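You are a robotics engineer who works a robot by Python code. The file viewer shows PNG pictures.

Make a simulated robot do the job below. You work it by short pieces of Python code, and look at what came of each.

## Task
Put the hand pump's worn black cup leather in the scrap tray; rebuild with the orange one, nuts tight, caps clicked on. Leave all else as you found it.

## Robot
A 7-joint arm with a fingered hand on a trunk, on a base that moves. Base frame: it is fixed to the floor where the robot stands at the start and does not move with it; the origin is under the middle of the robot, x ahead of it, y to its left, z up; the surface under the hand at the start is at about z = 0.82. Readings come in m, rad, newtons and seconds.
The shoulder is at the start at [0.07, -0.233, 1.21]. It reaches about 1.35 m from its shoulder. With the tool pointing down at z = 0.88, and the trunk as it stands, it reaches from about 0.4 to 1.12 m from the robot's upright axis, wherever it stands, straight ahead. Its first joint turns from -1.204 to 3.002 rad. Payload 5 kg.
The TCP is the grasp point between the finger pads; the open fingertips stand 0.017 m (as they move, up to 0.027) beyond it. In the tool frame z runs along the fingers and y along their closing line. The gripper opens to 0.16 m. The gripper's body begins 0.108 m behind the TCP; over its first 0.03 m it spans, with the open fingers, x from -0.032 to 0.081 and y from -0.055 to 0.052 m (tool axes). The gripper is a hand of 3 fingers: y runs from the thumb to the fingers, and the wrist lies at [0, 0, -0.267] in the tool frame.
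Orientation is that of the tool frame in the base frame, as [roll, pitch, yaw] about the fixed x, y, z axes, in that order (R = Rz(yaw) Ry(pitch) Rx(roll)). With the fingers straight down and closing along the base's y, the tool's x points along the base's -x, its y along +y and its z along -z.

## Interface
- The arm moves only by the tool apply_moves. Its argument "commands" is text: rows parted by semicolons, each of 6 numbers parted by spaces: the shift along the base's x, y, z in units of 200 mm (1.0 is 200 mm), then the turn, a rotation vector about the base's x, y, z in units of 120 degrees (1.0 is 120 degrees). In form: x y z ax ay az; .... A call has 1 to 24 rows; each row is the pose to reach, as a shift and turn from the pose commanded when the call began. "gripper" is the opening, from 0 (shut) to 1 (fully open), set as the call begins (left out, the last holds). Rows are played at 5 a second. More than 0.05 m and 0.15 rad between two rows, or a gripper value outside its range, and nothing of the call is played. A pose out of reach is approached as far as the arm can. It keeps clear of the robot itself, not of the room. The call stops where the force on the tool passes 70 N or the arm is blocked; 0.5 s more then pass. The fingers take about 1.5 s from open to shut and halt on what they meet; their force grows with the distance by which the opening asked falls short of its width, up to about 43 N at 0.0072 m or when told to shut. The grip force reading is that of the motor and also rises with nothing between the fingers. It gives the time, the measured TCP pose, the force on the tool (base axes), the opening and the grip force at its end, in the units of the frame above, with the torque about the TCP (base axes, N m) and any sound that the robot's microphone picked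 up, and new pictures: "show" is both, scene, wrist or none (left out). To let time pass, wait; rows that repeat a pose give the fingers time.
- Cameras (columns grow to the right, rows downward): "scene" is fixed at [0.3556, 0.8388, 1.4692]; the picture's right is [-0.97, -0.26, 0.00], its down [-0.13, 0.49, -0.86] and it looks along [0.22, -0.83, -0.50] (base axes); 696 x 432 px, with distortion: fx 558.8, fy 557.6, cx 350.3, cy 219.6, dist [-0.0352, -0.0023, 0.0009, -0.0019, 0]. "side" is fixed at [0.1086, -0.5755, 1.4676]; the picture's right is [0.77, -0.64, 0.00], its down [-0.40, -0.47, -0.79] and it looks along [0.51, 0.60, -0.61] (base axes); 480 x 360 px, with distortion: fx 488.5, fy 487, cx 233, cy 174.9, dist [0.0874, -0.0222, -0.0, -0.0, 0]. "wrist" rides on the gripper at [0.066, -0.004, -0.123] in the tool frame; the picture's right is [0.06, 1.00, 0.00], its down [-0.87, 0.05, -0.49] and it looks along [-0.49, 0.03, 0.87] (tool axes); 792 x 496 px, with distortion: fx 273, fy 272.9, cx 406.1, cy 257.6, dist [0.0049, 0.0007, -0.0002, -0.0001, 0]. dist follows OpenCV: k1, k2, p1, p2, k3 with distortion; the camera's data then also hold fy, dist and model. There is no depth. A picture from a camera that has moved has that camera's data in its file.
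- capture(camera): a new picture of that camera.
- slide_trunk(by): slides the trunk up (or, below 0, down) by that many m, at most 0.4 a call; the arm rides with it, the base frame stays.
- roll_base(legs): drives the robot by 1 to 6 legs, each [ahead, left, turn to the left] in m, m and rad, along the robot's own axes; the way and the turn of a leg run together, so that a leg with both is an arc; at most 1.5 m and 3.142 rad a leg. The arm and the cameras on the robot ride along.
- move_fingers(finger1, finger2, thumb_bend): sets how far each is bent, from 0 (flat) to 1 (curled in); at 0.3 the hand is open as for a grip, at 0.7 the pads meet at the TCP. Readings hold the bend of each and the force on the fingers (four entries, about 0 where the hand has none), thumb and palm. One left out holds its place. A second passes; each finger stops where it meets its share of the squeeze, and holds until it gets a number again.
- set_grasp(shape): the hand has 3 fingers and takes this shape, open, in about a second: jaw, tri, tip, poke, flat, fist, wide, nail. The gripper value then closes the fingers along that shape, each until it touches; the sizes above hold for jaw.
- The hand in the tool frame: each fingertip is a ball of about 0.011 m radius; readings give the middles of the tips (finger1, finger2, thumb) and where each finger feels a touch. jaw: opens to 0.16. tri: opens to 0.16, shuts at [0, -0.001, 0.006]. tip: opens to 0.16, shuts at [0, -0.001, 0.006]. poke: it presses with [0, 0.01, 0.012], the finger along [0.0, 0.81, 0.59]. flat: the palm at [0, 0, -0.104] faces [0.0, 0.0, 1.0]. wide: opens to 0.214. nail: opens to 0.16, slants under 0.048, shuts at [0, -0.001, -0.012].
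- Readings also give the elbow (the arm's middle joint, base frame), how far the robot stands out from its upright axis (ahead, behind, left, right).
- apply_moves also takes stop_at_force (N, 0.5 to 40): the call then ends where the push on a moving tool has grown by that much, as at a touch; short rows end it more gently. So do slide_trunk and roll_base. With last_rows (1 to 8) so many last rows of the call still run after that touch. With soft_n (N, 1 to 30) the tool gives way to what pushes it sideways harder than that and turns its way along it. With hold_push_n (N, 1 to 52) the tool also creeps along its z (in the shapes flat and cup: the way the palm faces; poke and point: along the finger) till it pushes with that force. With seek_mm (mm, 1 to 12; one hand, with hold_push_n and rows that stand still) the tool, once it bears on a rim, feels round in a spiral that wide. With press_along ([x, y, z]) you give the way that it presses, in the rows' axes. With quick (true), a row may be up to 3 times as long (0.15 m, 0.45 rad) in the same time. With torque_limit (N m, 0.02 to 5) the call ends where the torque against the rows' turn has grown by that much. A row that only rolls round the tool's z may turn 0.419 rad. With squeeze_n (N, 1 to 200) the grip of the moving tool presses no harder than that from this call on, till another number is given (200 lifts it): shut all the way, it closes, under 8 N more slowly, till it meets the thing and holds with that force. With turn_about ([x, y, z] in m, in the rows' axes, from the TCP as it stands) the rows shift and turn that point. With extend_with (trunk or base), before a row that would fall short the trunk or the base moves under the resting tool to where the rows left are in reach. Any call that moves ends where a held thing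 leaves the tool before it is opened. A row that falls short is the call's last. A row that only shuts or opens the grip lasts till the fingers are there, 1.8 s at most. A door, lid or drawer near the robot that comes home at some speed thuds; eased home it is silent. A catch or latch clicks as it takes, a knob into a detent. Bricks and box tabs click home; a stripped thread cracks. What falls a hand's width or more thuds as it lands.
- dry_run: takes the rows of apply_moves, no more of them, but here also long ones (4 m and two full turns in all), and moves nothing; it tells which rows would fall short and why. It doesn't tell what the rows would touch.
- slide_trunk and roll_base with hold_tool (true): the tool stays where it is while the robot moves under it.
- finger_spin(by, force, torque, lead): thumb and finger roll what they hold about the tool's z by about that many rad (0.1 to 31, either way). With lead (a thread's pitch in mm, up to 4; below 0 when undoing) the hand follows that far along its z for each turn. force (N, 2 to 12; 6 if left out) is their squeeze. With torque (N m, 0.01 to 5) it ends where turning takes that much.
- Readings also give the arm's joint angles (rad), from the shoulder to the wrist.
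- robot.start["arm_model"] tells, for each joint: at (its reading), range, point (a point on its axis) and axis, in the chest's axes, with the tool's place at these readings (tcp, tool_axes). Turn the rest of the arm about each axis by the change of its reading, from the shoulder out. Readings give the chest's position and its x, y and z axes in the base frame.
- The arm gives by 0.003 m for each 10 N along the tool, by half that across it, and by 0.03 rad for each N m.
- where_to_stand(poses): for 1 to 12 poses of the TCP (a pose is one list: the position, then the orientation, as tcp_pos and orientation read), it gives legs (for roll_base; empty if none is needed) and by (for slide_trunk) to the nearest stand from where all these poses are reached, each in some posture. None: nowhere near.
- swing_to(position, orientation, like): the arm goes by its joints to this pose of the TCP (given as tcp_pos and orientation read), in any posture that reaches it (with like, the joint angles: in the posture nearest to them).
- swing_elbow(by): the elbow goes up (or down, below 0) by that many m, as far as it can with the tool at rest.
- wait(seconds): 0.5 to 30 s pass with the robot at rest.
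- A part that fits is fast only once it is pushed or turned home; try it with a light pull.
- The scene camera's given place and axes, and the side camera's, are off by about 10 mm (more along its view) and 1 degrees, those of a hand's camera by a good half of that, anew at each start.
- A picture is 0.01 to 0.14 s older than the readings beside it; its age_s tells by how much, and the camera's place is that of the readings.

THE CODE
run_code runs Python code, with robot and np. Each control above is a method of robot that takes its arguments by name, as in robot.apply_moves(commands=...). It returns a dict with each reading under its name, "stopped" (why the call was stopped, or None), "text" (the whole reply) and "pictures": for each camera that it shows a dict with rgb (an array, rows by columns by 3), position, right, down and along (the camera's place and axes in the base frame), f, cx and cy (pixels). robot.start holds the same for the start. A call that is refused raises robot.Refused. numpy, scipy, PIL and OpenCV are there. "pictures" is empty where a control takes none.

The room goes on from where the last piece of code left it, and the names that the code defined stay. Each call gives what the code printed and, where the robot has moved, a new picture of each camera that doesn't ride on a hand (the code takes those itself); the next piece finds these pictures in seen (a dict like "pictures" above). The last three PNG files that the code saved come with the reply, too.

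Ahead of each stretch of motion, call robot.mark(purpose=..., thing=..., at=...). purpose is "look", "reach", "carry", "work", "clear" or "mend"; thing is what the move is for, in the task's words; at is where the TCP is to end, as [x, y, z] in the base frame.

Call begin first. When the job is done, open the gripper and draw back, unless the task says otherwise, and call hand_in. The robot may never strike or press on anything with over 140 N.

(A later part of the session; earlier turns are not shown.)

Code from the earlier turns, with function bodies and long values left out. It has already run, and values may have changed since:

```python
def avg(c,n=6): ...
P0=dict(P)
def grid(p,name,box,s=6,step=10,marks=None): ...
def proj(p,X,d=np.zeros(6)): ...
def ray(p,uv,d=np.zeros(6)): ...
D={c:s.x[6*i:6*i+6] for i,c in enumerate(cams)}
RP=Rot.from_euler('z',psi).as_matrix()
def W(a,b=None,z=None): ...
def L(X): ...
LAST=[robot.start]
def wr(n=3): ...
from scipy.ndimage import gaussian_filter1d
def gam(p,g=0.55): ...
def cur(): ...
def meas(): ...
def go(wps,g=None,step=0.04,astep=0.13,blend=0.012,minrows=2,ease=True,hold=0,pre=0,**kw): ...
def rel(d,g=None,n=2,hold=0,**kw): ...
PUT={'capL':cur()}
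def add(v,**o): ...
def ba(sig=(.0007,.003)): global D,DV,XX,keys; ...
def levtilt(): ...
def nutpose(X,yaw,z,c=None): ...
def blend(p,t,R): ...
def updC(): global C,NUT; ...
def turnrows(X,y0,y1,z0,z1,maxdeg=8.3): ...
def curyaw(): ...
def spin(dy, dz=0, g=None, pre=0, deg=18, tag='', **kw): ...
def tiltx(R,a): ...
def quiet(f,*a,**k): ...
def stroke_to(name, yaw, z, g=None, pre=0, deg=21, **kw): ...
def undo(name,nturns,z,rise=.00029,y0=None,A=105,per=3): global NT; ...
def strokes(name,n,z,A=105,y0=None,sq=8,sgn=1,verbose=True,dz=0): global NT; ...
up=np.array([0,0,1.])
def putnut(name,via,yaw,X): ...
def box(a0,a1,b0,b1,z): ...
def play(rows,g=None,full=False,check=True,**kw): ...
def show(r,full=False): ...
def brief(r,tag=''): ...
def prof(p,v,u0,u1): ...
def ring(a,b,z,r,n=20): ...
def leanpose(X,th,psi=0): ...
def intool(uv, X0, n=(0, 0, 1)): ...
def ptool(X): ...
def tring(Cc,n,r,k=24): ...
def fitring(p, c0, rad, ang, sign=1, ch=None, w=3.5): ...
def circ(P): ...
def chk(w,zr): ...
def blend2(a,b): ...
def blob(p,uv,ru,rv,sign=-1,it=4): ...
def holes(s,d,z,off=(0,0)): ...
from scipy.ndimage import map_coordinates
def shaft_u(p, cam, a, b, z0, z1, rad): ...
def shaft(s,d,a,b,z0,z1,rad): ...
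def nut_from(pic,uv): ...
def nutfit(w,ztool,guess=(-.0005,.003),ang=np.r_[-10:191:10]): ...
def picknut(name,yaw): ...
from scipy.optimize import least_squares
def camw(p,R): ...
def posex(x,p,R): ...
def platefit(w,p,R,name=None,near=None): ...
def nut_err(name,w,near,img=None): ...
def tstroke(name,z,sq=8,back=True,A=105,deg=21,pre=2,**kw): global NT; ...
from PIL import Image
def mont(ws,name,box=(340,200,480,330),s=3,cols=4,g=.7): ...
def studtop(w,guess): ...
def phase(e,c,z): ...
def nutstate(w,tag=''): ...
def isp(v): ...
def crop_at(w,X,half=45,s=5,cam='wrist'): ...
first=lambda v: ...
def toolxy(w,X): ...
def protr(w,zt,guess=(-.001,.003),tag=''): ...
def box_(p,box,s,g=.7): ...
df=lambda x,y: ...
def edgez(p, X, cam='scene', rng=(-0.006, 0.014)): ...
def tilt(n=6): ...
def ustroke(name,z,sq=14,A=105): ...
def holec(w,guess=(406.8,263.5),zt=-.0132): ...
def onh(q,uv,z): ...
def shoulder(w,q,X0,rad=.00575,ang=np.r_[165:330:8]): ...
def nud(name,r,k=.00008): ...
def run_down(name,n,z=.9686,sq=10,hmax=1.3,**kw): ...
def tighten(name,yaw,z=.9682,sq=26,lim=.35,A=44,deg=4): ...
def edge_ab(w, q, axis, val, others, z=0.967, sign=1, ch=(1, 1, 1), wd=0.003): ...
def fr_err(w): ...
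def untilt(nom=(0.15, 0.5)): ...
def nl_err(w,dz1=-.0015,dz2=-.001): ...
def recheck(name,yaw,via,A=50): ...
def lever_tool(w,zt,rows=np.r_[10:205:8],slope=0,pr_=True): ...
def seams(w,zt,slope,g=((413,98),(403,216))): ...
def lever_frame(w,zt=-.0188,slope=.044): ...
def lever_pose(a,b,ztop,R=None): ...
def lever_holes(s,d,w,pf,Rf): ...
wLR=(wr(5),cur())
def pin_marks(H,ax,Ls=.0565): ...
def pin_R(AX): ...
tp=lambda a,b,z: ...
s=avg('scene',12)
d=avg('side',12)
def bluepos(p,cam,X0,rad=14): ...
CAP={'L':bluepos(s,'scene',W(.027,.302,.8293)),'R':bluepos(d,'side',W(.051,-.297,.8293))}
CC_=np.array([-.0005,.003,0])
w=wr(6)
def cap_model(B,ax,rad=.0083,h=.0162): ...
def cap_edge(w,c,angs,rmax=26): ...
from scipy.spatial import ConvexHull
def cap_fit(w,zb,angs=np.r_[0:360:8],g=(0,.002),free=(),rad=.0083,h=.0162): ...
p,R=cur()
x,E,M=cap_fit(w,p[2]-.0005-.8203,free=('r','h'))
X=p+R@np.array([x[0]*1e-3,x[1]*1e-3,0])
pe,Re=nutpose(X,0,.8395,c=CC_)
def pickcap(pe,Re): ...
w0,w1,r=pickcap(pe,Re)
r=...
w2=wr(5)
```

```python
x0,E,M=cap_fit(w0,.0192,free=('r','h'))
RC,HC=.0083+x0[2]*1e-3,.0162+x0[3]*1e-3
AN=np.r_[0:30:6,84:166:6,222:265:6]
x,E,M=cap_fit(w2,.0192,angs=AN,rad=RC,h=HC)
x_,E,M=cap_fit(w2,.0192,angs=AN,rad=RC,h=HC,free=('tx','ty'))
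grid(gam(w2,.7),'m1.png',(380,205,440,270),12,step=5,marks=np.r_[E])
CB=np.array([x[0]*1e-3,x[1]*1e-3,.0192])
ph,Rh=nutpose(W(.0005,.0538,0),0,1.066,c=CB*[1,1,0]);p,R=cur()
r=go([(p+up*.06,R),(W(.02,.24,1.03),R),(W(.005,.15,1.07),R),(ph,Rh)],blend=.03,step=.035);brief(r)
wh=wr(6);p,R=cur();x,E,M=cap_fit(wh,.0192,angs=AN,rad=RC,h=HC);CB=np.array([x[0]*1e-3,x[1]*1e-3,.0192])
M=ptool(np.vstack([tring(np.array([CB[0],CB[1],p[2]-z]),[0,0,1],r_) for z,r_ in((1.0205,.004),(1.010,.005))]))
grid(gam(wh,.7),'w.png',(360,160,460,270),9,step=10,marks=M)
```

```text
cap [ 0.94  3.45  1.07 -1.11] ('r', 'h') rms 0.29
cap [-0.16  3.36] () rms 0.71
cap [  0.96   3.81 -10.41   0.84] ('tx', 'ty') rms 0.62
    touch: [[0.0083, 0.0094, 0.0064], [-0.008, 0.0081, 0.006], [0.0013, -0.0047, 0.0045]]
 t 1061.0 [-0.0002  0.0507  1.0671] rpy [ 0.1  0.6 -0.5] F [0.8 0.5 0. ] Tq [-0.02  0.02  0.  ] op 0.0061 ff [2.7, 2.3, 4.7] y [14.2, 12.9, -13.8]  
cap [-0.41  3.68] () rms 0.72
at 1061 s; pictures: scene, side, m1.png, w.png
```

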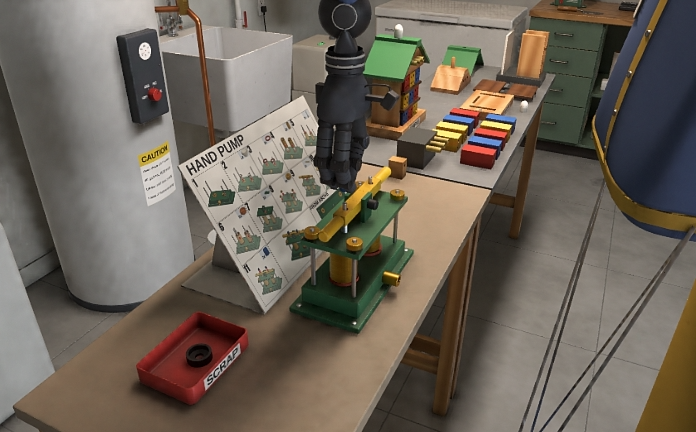

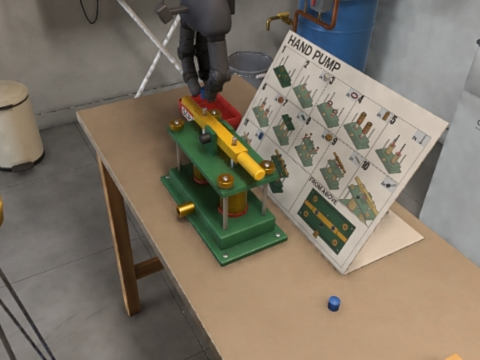

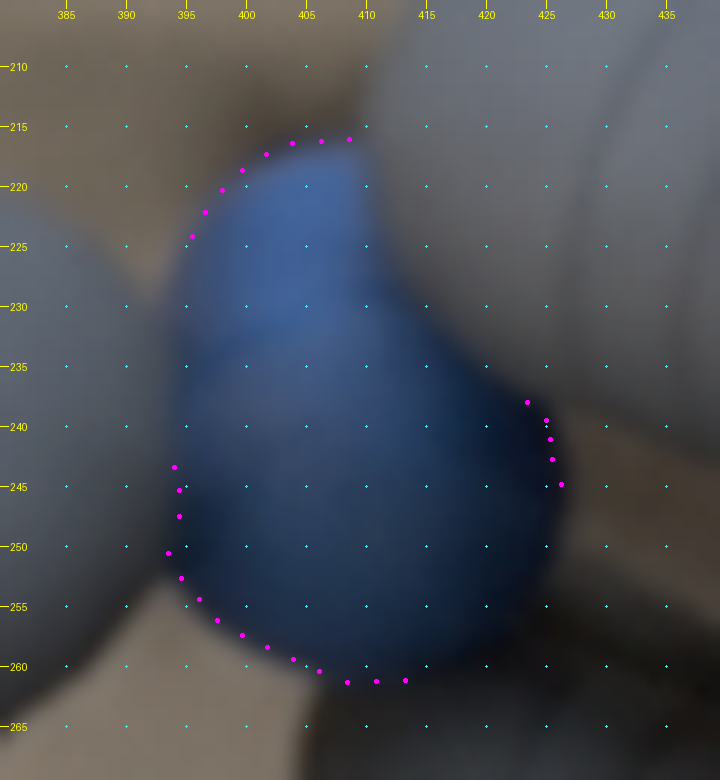

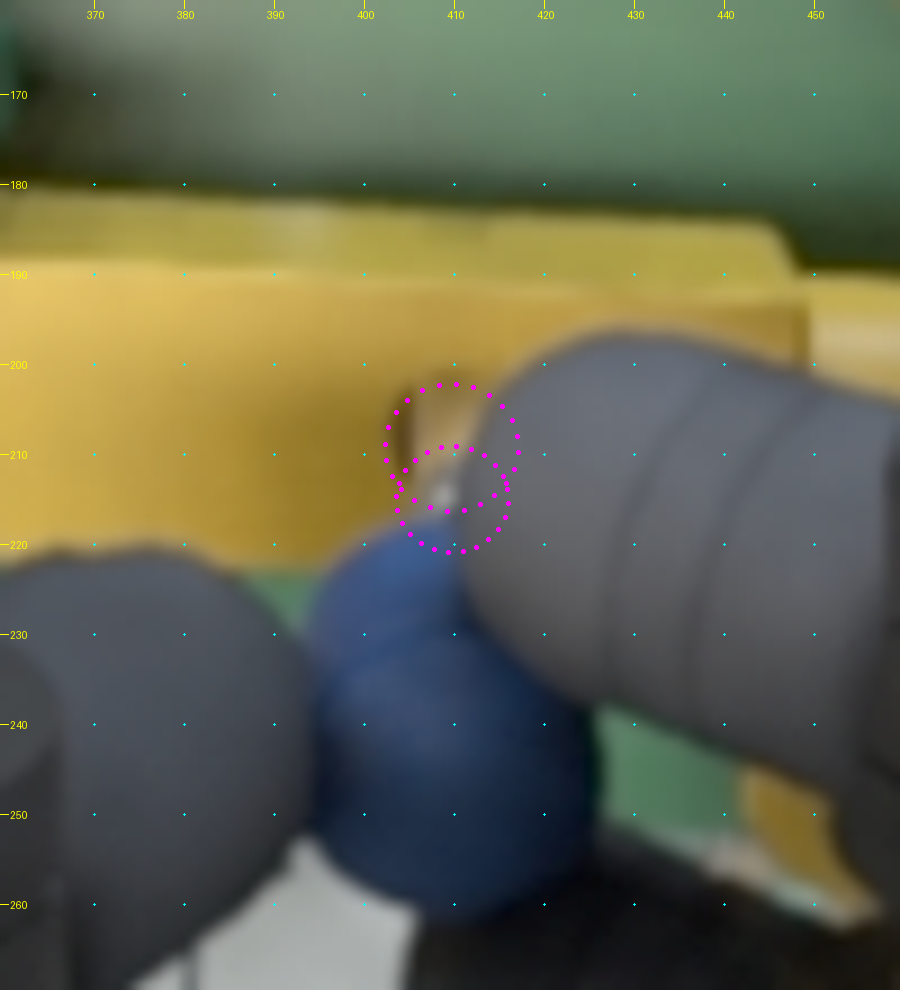

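```python
q=camw(p+up*.0005,R)
ea,s1,E1=edge_ab(wh,q,0,-.011,np.arange(.025,.045,.002),z=1.010,sign=1,ch=(1,0,0),wd=.002);ef,s2,E2=edge_ab(wh,q,0,.011,np.arange(.037,.043,.001),z=1.010,sign=-1,ch=(1,0,0),wd=.002)
print('lever edges',ea,ef,s1,s2,'centre',(ea+ef)/2,'cap',L(p+R@CB),'rod left edge',L(onh(q,(405.3,208.5),1.010)),'hole left',L(onh(q,(402.8,208.5),1.010)))
s=avg('scene',14);d=avg('side',14)
XB=p+R@CB;Mx=np.vstack([cap_model(XB,[0,0,1],.009,.015),tring(np.r_[XB[:2],1.0205],[0,0,1],.004)[::2],tring(np.r_[XB[:2],1.010],[0,0,1],.004)[::2]])
grid(gam(d,.7),'m1.png',(188,82,222,122),24,step=5,marks=proj(d,Mx,D['side']))
grid(gam(s,.7),'m2.png',(328,176,362,216),24,step=5,marks=proj(s,Mx,D['scene']))
w_,(p_,R_)=wLR;grid(gam(w_,.8),'w.png',(360,205,440,285),11,step=10)
```

```text
lever edges -0.011649999999999994 0.011675000000000008 0.000173493515728975 7.637626158259763e-05 centre 1.2500000000007297e-05 cap [0.0008 0.0541 1.0468] rod left edge [0.0005 0.0511 1.01  ] hole left [0.0007 0.0494 1.01  ]
at 1061 s; pictures: m1.png, m2.png, w.png
```

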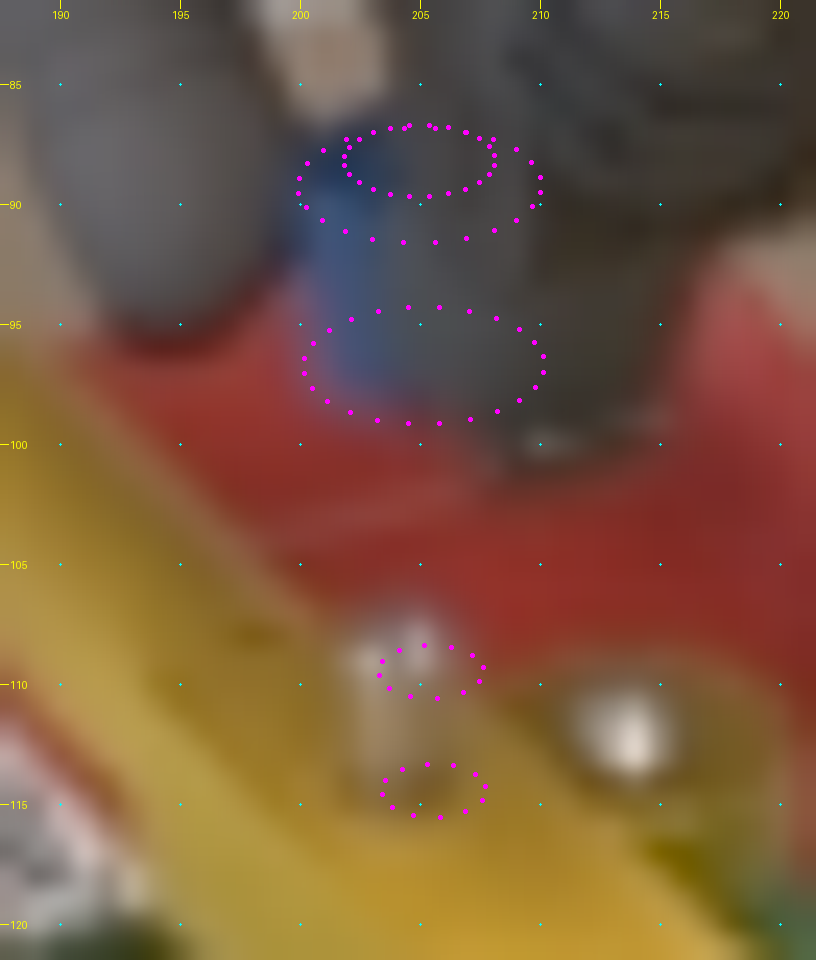

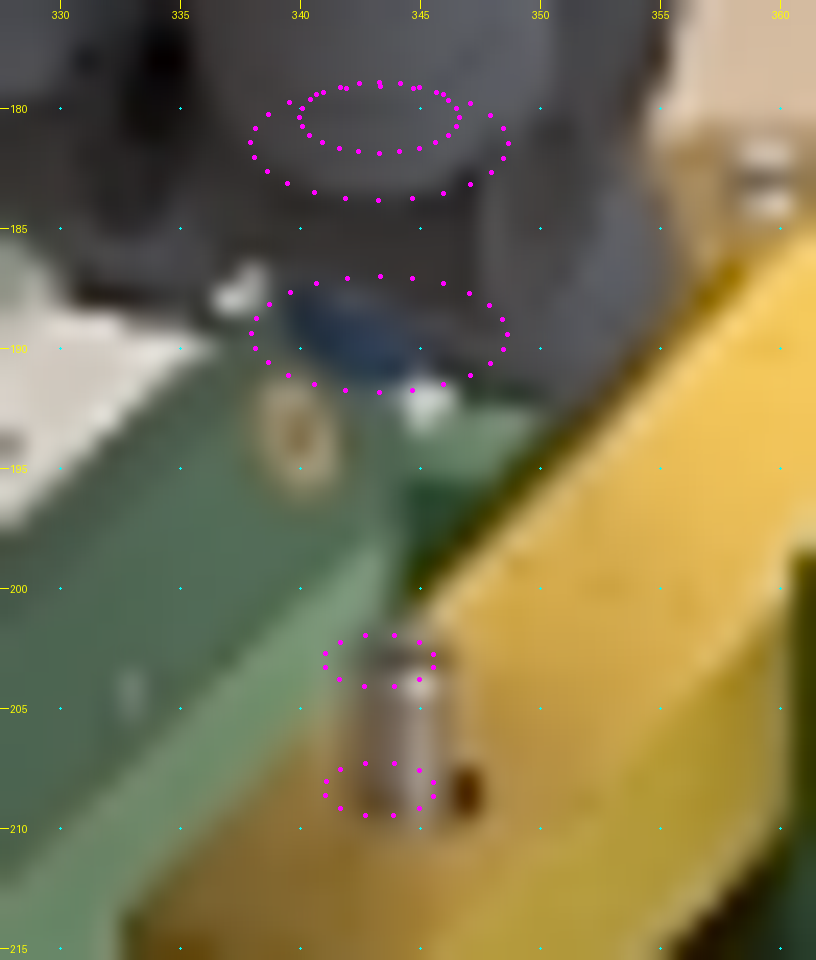

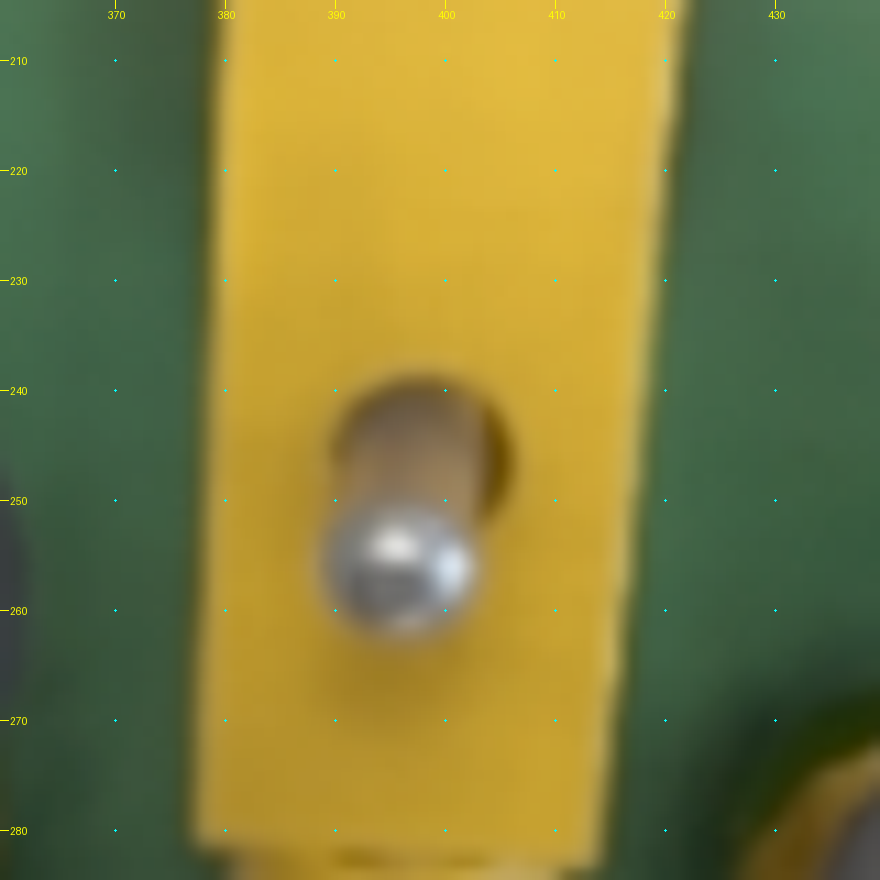

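```python
p,R=cur();p1=p+RP@np.array([.0001,.001,0])
r=go([(np.r_[p1[:2],1.046],R)],step=.012);brief(r)
w=wr(6);q=camw(cur()[0]+up*.0005,R)
ea,s1,E1=edge_ab(w,q,0,-.0116,np.arange(.025,.04,.002),z=1.010,sign=1,ch=(1,0,0),wd=.002);print('near edge',ea,s1)
r=go([(np.r_[p1[:2],1.029],R)],step=.002,ease=False,stop_at_force=3);brief(r)
w1=wr(6);mont([wh,w,w1],'m1.png',box=(350,180,470,300),cols=3,s=5)
s=avg('scene',8);d=avg('side',8)
X=W(0,.055,1.022);Image.fromarray(np.hstack([crop_at(d,X,20,18,'side'),crop_at(s,X,20,18,'scene')])).save('m2.png')
```

```text
touch: [[0.0073, 0.0093, 0.0059], [-0.0083, 0.0078, 0.0057], [0.0007, -0.0039, 0.0053]]
 t 1062.4 [0.0014 0.0508 1.0464] rpy [ 0.   0.7 -0.5] F [-0.3  0.3  0.1] Tq [0.02 0.01 0.  ] op 0.0061 ff [2.7, 2.3, 4.7] y [14.2, 12.9, -13.8]  
near edge -0.012899999999999995 0.00015811388300841932
    touch: [[0.0085, 0.0092, 0.0058], [-0.0081, 0.0085, 0.0055], [0.0008, -0.0034, 0.0042]]
    heard: snap
 t 1065.1 [-0.0011  0.0517  1.0293] rpy [ 0.   0.7 -0.5] F [0.2 0.2 0.3] Tq [ 0.01  0.   -0.04] op 0.0062 ff [2.8, 2.7, 4.8] y [14.2, 12.9, -13.8]  ['heard: snap']
at 1065 s; pictures: scene, side, m1.png, m2.png
```

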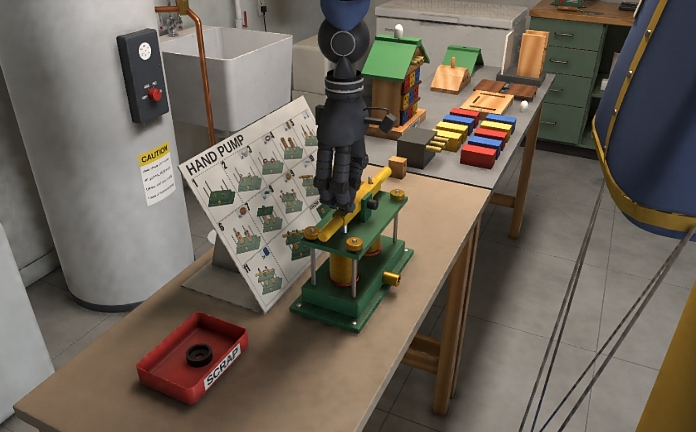

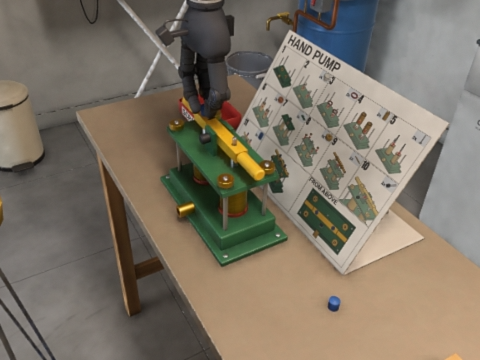

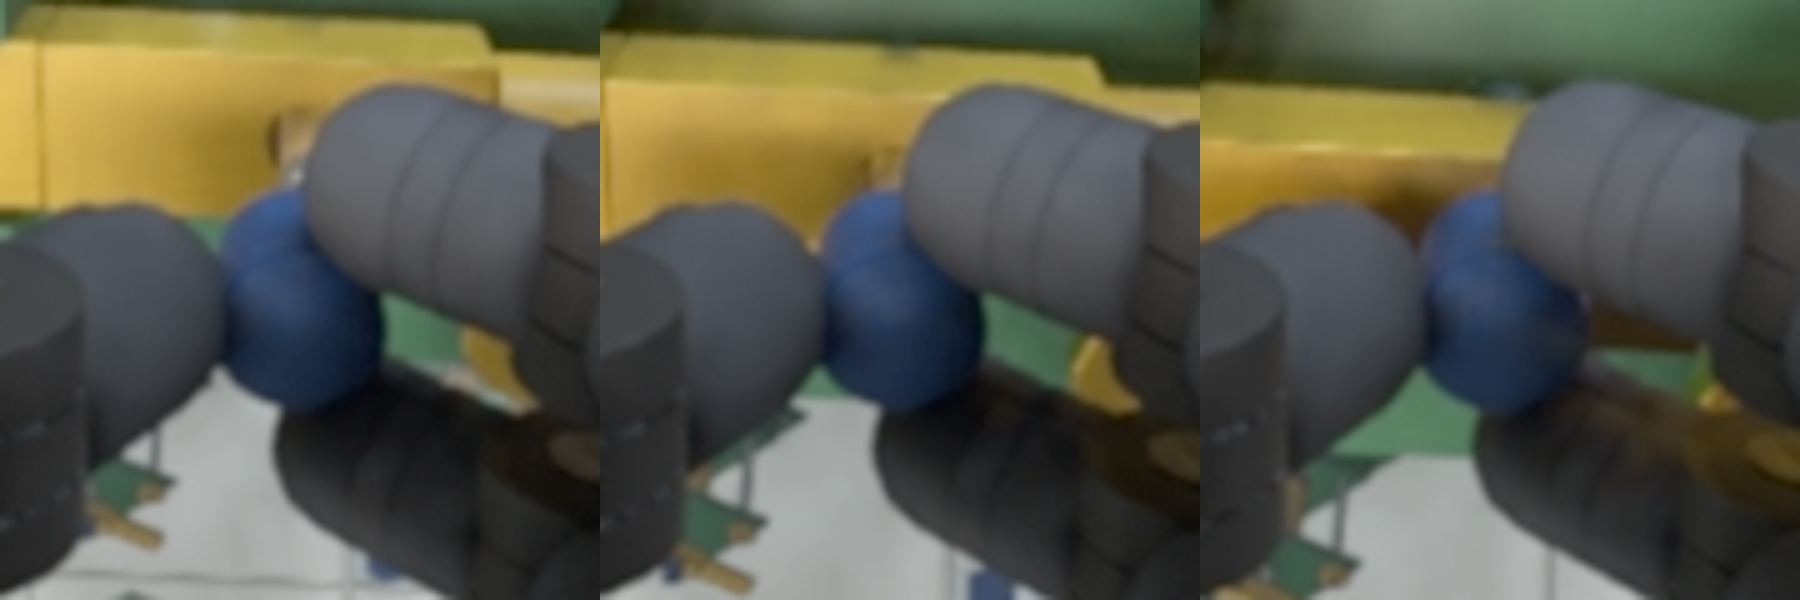

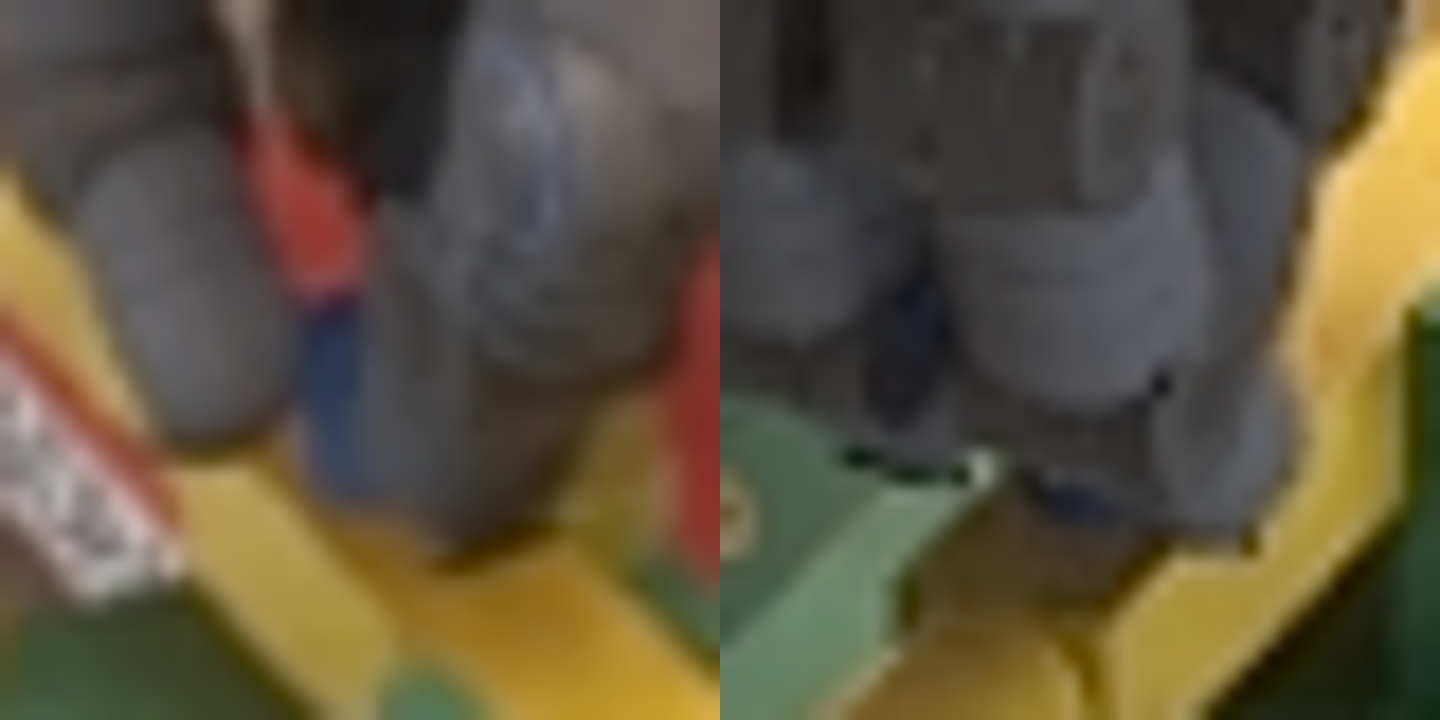

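```python
robot.mark(purpose='work',thing='left blue cap',at=[float(x) for x in cur()[0]])
p,R=cur()
r=go([(p-up*.002,R)],step=.0007,ease=False,stop_at_force=4);brief(r,'press')
r=go([(p+up*.0035,R)],step=.0006,ease=False,stop_at_force=5.5 if r['force'][2]>3 else 2.2+max(0,r['force'][2]));brief(r,'pull')
w=wr(5);mont([w1,w],'m1.png',box=(350,180,470,300),cols=2,s=5)
```

```text
touch: [[0.0089, 0.0087, 0.0061], [-0.0076, 0.0081, 0.0048], [0.0013, -0.004, 0.0052]]
    stopped in row 3: the force on the tool changed by as much as was asked; the commanded pose now lies on the row's line, as far along as the tool got
    cmd [0.0004 0.0517 1.0284]
press t 1066.5 [-0.0006  0.0519  1.0289] rpy [ 0.   0.7 -0.5] F [-0.3  1.   1.8] Tq [ 0.02 -0.03  0.01] op 0.0063 ff [3.5, 2.9, 5.5] y [14.2, 12.9, -13.4] stopped in row 3: the force on the tool changed by as much as was asked; the commanded pose now lies on the row's line, as far along as the tool got 
    touch: [[0.0076, 0.0085, 0.0063], [-0.0078, 0.0079, 0.0061], [0.0016, -0.0045, 0.0048]]
    stopped in row 7: the force on the tool changed by as much as was asked; the commanded pose now lies on the row's line, as far along as the tool got
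    cmd [0.0004 0.0514 1.0308]
pull t 1068.7 [-0.0006  0.0502  1.0299] rpy [ 0.   0.7 -0.5] F [ 0.4  0.1 -2.3] Tq [-0.01  0.01  0.05] op 0.0059 ff [3.3, 2.6, 4.0] y [14.2, 12.9, -13.8] stopped in row 7: the force on the tool changed by as much as was asked; the commanded pose now lies on the row's line, as far along as the tool got
at 1069 s; pictures: scene, side, m1.png
```

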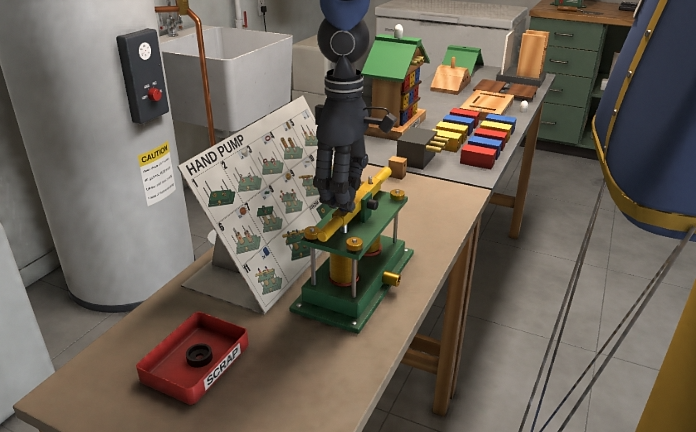

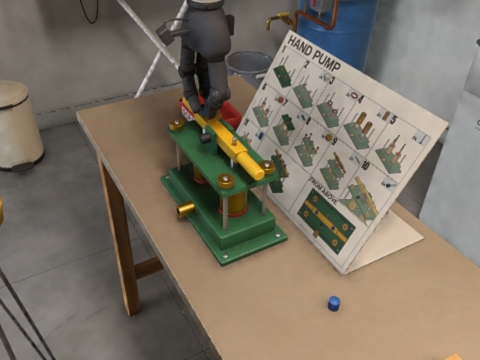

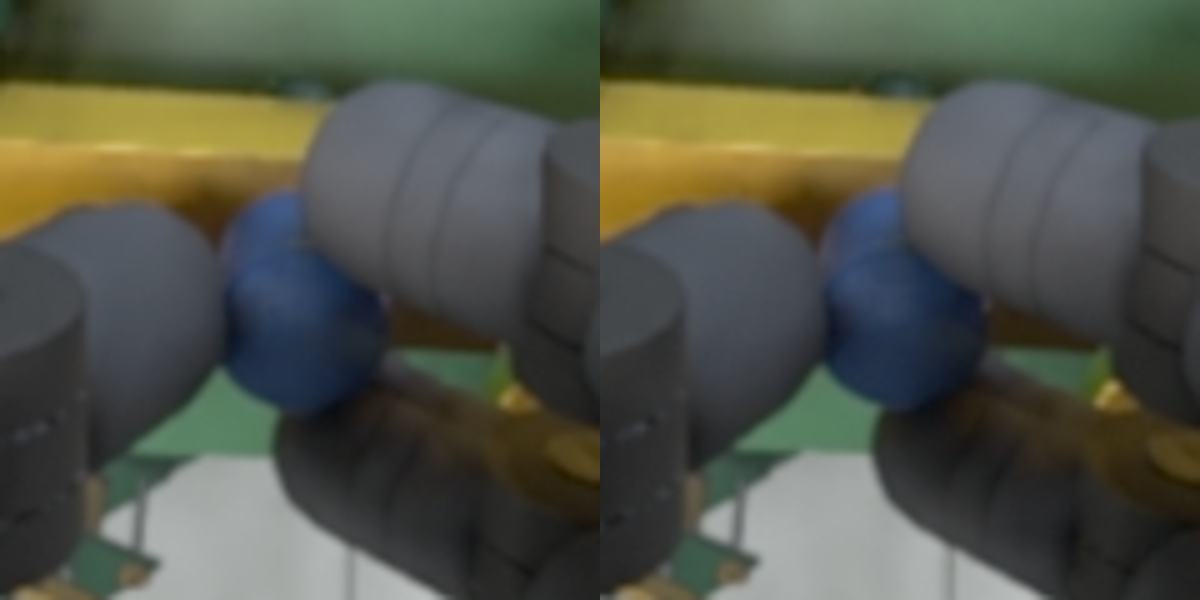

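```python
p,R=cur()
robot.mark(purpose='clear',thing='left blue cap',at=[float(x) for x in p+up*.04])
r=rel([0,0,0],g=.032,n=3);brief(r)
pe,Re=nutpose(CAP['R'],0,.8395,c=CC_)
robot.mark(purpose='reach',thing='right blue cap',at=[float(x) for x in pe])
r=go([(p+up*.045,R),(W(.02,-.16,1.07),R),(W(.045,-.29,.98),R),(pe+up*.07,Re),(pe+up*.028,Re)],blend=.02,step=.035);brief(r)
w=wr(6);p,R=cur();x,E,M=cap_fit(w,p[2]-.0005-.8203,rad=.0092,h=.0138)
X=p+R@np.array([x[0]*1e-3,x[1]*1e-3,0]);pe,Re=nutpose(X,0,.8395,c=CC_);print(L(X))
grid(gam(w,.7),'w.png',(340,180,480,290),7,step=10,marks=np.r_[M])
s=avg('scene',12);d=avg('side',12);X=W(0,.055,1.02)
Image.fromarray(np.vstack([np.hstack([crop_at(d,X,18,14,'side'),crop_at(P0['side'],X,18,14,'side')]),np.hstack([crop_at(s,X,18,14,'scene'),crop_at(P0['scene'],X,18,14,'scene')])])).save('m2.png')
```

```text
mean force: [-0.31, 0.07, -0.63]
 t 1070.2 [0.0011 0.052  1.031 ] rpy [ 0.   0.7 -0.5] F [ 0.6  0.  -0.4] Tq [ 0.06 -0.03 -0.01] op 0.0317 ff [0.0, 0.0, 0.0] y [26.7, 27.8, -28.0]  
 t 1074.2 [ 0.0499 -0.2988  0.8663] rpy [ 0.   0.7 -0.5] F [0.3 0.4 0. ] Tq [0.   0.03 0.05] op 0.0317 ff [0.0, 0.0, 0.1] y [26.7, 27.8, -28.0]  
cap [-3.71  1.63] () rms 0.53
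[ 0.054  -0.2985  0.8675]
at 1074 s; pictures: scene, side, w.png, m2.png
```

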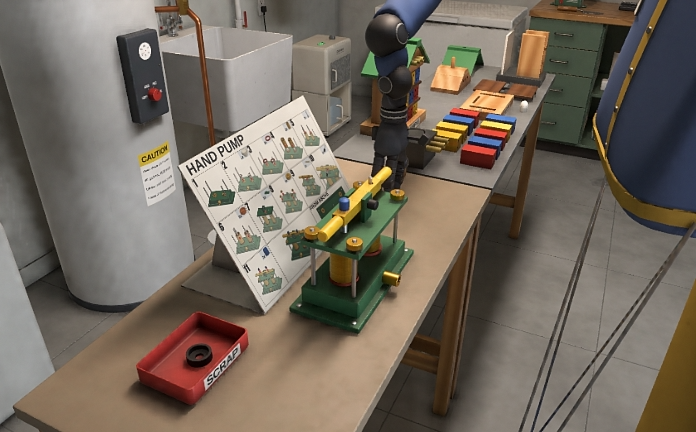

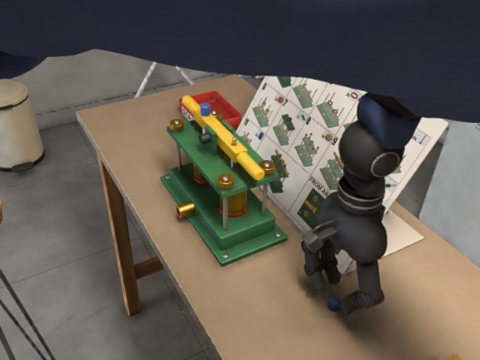

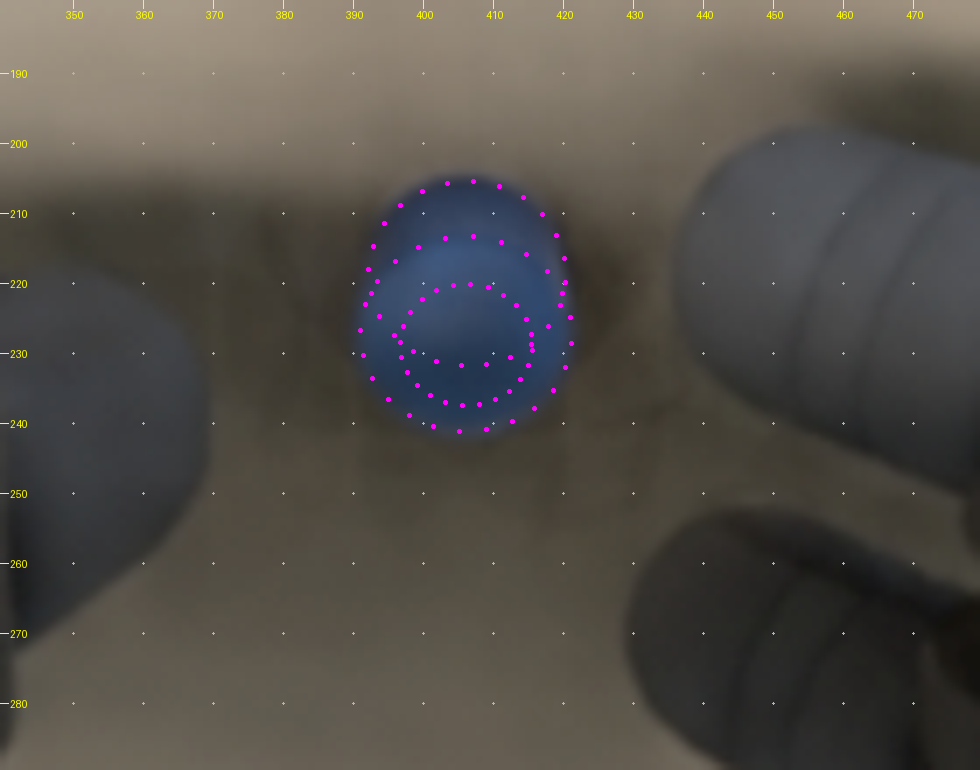

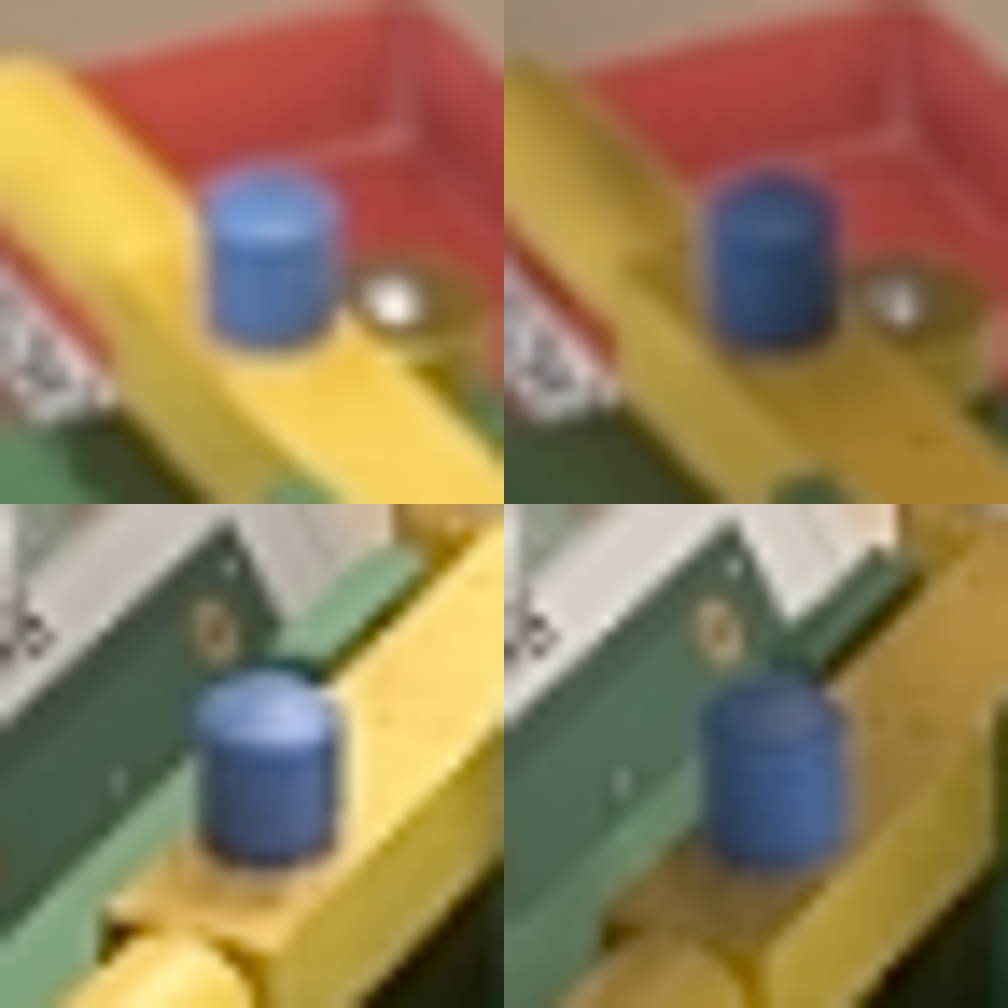

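```python
pe=pe+RP@np.array([-.0009,0,0])
w0,w1,r=pickcap(pe,Re)
robot.mark(purpose='carry',thing='right blue cap',at=[float(x) for x in W(0,-.058,1.03)])
if r['finger forces'][4]>2: r=rel([0,0,.016],n=3);brief(r)
w2=wr(5);mont([w0,w1,w2],'m1.png',box=(360,190,460,300),cols=3,s=6)
x,E,M=cap_fit(w2,.0192,angs=AN,rad=RC,h=HC)
```

```text
t 1075.4 [ 0.0526 -0.3014  0.8443] rpy [ 0.   0.7 -0.5] F [-0.3 -0.2  0.3] Tq [ 0.03 -0.01 -0.01] op 0.0317 ff [0.0, 0.1, 0.0] y [26.7, 27.8, -28.0]  
    touch: [-, [-0.0207, 0.0249, 0.0195], [-0.0065, -0.0305, 0.0186]]
    stopped in row 3: the force on the tool changed by as much as was asked; the commanded pose now lies on the row's line, as far along as the tool got
    cmd [ 0.0524 -0.3016  0.8391]
 t 1076.8 [ 0.0534 -0.3013  0.8391] rpy [ 0.   0.6 -0.5] F [-0.7  0.8  2.7] Tq [ 0.05 -0.03 -0.02] op 0.0319 ff [0.0, 1.3, 0.8] y [26.7, 27.8, -28.0] stopped in row 3: the force on the tool changed by as much as was asked; the commanded pose now lies on the row's line, as far along as the tool got 
cap [0.32 4.17] () rms 0.65
    touch: [[0.009, 0.009, 0.0059], [-0.0076, 0.0067, 0.0056], [0.0002, -0.0053, 0.0052]]
 t 1078.5 [ 0.0518 -0.3016  0.8391] rpy [ 0.   0.7 -0.5] F [ 0.3 -0.   0.1] Tq [ 0.   -0.01 -0.01] op 0.0058 ff [2.9, 1.8, 4.4] y [13.7, 11.1, -15.1]  
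    touch: [[0.009, 0.0076, 0.0064], [-0.0082, 0.0078, 0.0062], [-0.0002, -0.0051, 0.0049]]
 t 1079.6 [ 0.0523 -0.3006  0.8547] rpy [ 0.   0.7 -0.5] F [-0.1 -0.3  0.5] Tq [ 0.02  0.   -0.05] op 0.0046 ff [2.8, 1.9, 4.3] y [13.7, 11.1, -15.1]  
cap [-0.29  2.66] () rms 0.67
at 1080 s; pictures: scene, side, m1.png
```

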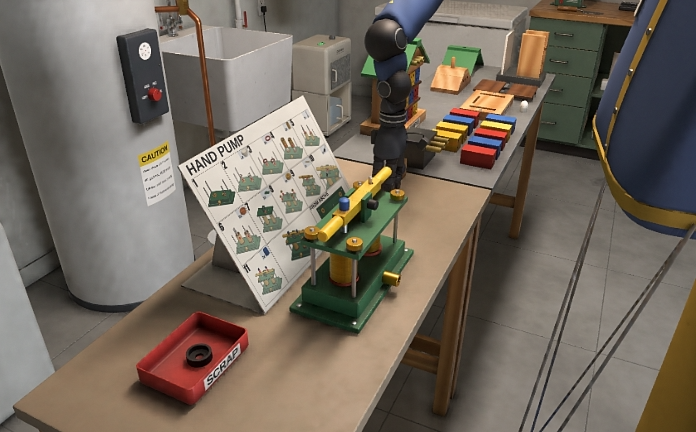

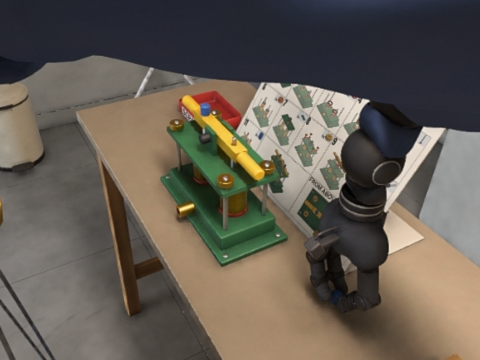

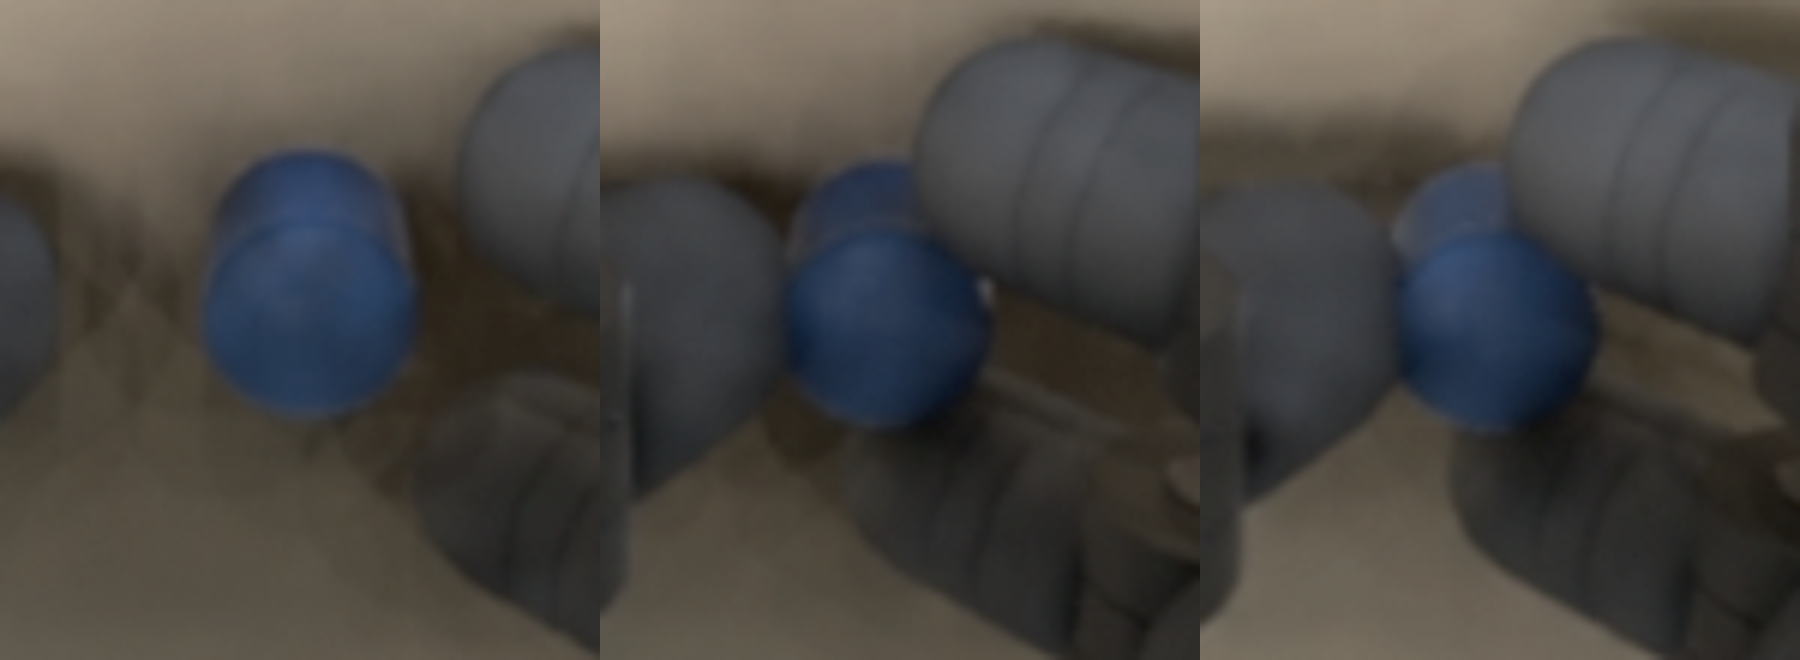

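```python
CB=np.array([x[0]*1e-3,x[1]*1e-3,.0192])
ph,Rh=nutpose(W(.0008,-.055,0),0,1.066,c=CB*[1,1,0]);p,R=cur()
r=go([(p+up*.06,R),(W(.04,-.25,1.03),R),(W(.012,-.15,1.07),R),(ph,Rh)],blend=.03,step=.035);brief(r)
wh=wr(6);p,R=cur();x,E,M=cap_fit(wh,.0192,angs=AN,rad=RC,h=HC);CB=np.array([x[0]*1e-3,x[1]*1e-3,.0192])
cap_fit(wh,.0192,angs=AN,rad=RC,h=HC,free=('ty','r'))
M=ptool(np.vstack([tring(np.array([CB[0],CB[1],p[2]-z]),[0,0,1],r_) for z,r_ in((1.0205,.004),(1.010,.005))]))
grid(gam(wh,.7),'w.png',(360,160,460,270),9,step=10,marks=M)
q=camw(np.r_[p[:2],(p[2]+meas()[0][2])/2],R)
ea,s1,E1=edge_ab(wh,q,0,-.011,np.arange(-.078,-.06,.002),z=1.010,sign=1,ch=(1,0,0),wd=.003);ef,s2,E2=edge_ab(wh,q,0,.011,np.arange(-.072,-.066,.001),z=1.010,sign=-1,ch=(1,0,0),wd=.003)
print('lever edges',ea,ef,s1,s2,'centre',(ea+ef)/2,'cap',L(p+R@CB))
s=avg('scene',14);d=avg('side',14)
XB=p+R@CB;Mx=np.vstack([cap_model(XB,[0,0,1],.009,.015),tring(np.r_[XB[:2],1.0205],[0,0,1],.004)[::2],tring(np.r_[XB[:2],1.010],[0,0,1],.004)[::2]])
grid(gam(d,.7),'m1.png',(217,112,251,152),24,step=5,marks=proj(d,Mx,D['side']))
grid(gam(s,.7),'m2.png',(353,150,387,190),24,step=5,marks=proj(s,Mx,D['scene']))
```

```text
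touch: [[0.0083, 0.0088, 0.0064], [-0.0085, 0.0082, 0.0057], [0.0, -0.005, 0.0048]]
 t 1082.6 [ 0.0012 -0.0588  1.0646] rpy [-0.   0.7 -0.5] F [ 0.7 -0.1 -0.7] Tq [-0.02 -0.02  0.02] op 0.0049 ff [3.5, 2.9, 5.5] y [13.7, 11.1, -13.5]  
cap [-0.82  3.35] () rms 0.77
cap [-1.26  0.42 11.89 -0.79] ('ty', 'r') rms 0.61
lever edges -0.012500000000000015 0.010649999999999977 0.0001732050807568867 0.0001343709624716417 centre -0.0009250000000000187 cap [ 0.0013 -0.0543  1.0468]
at 1083 s; pictures: scene, side, w.png, m1.png, m2.png
```

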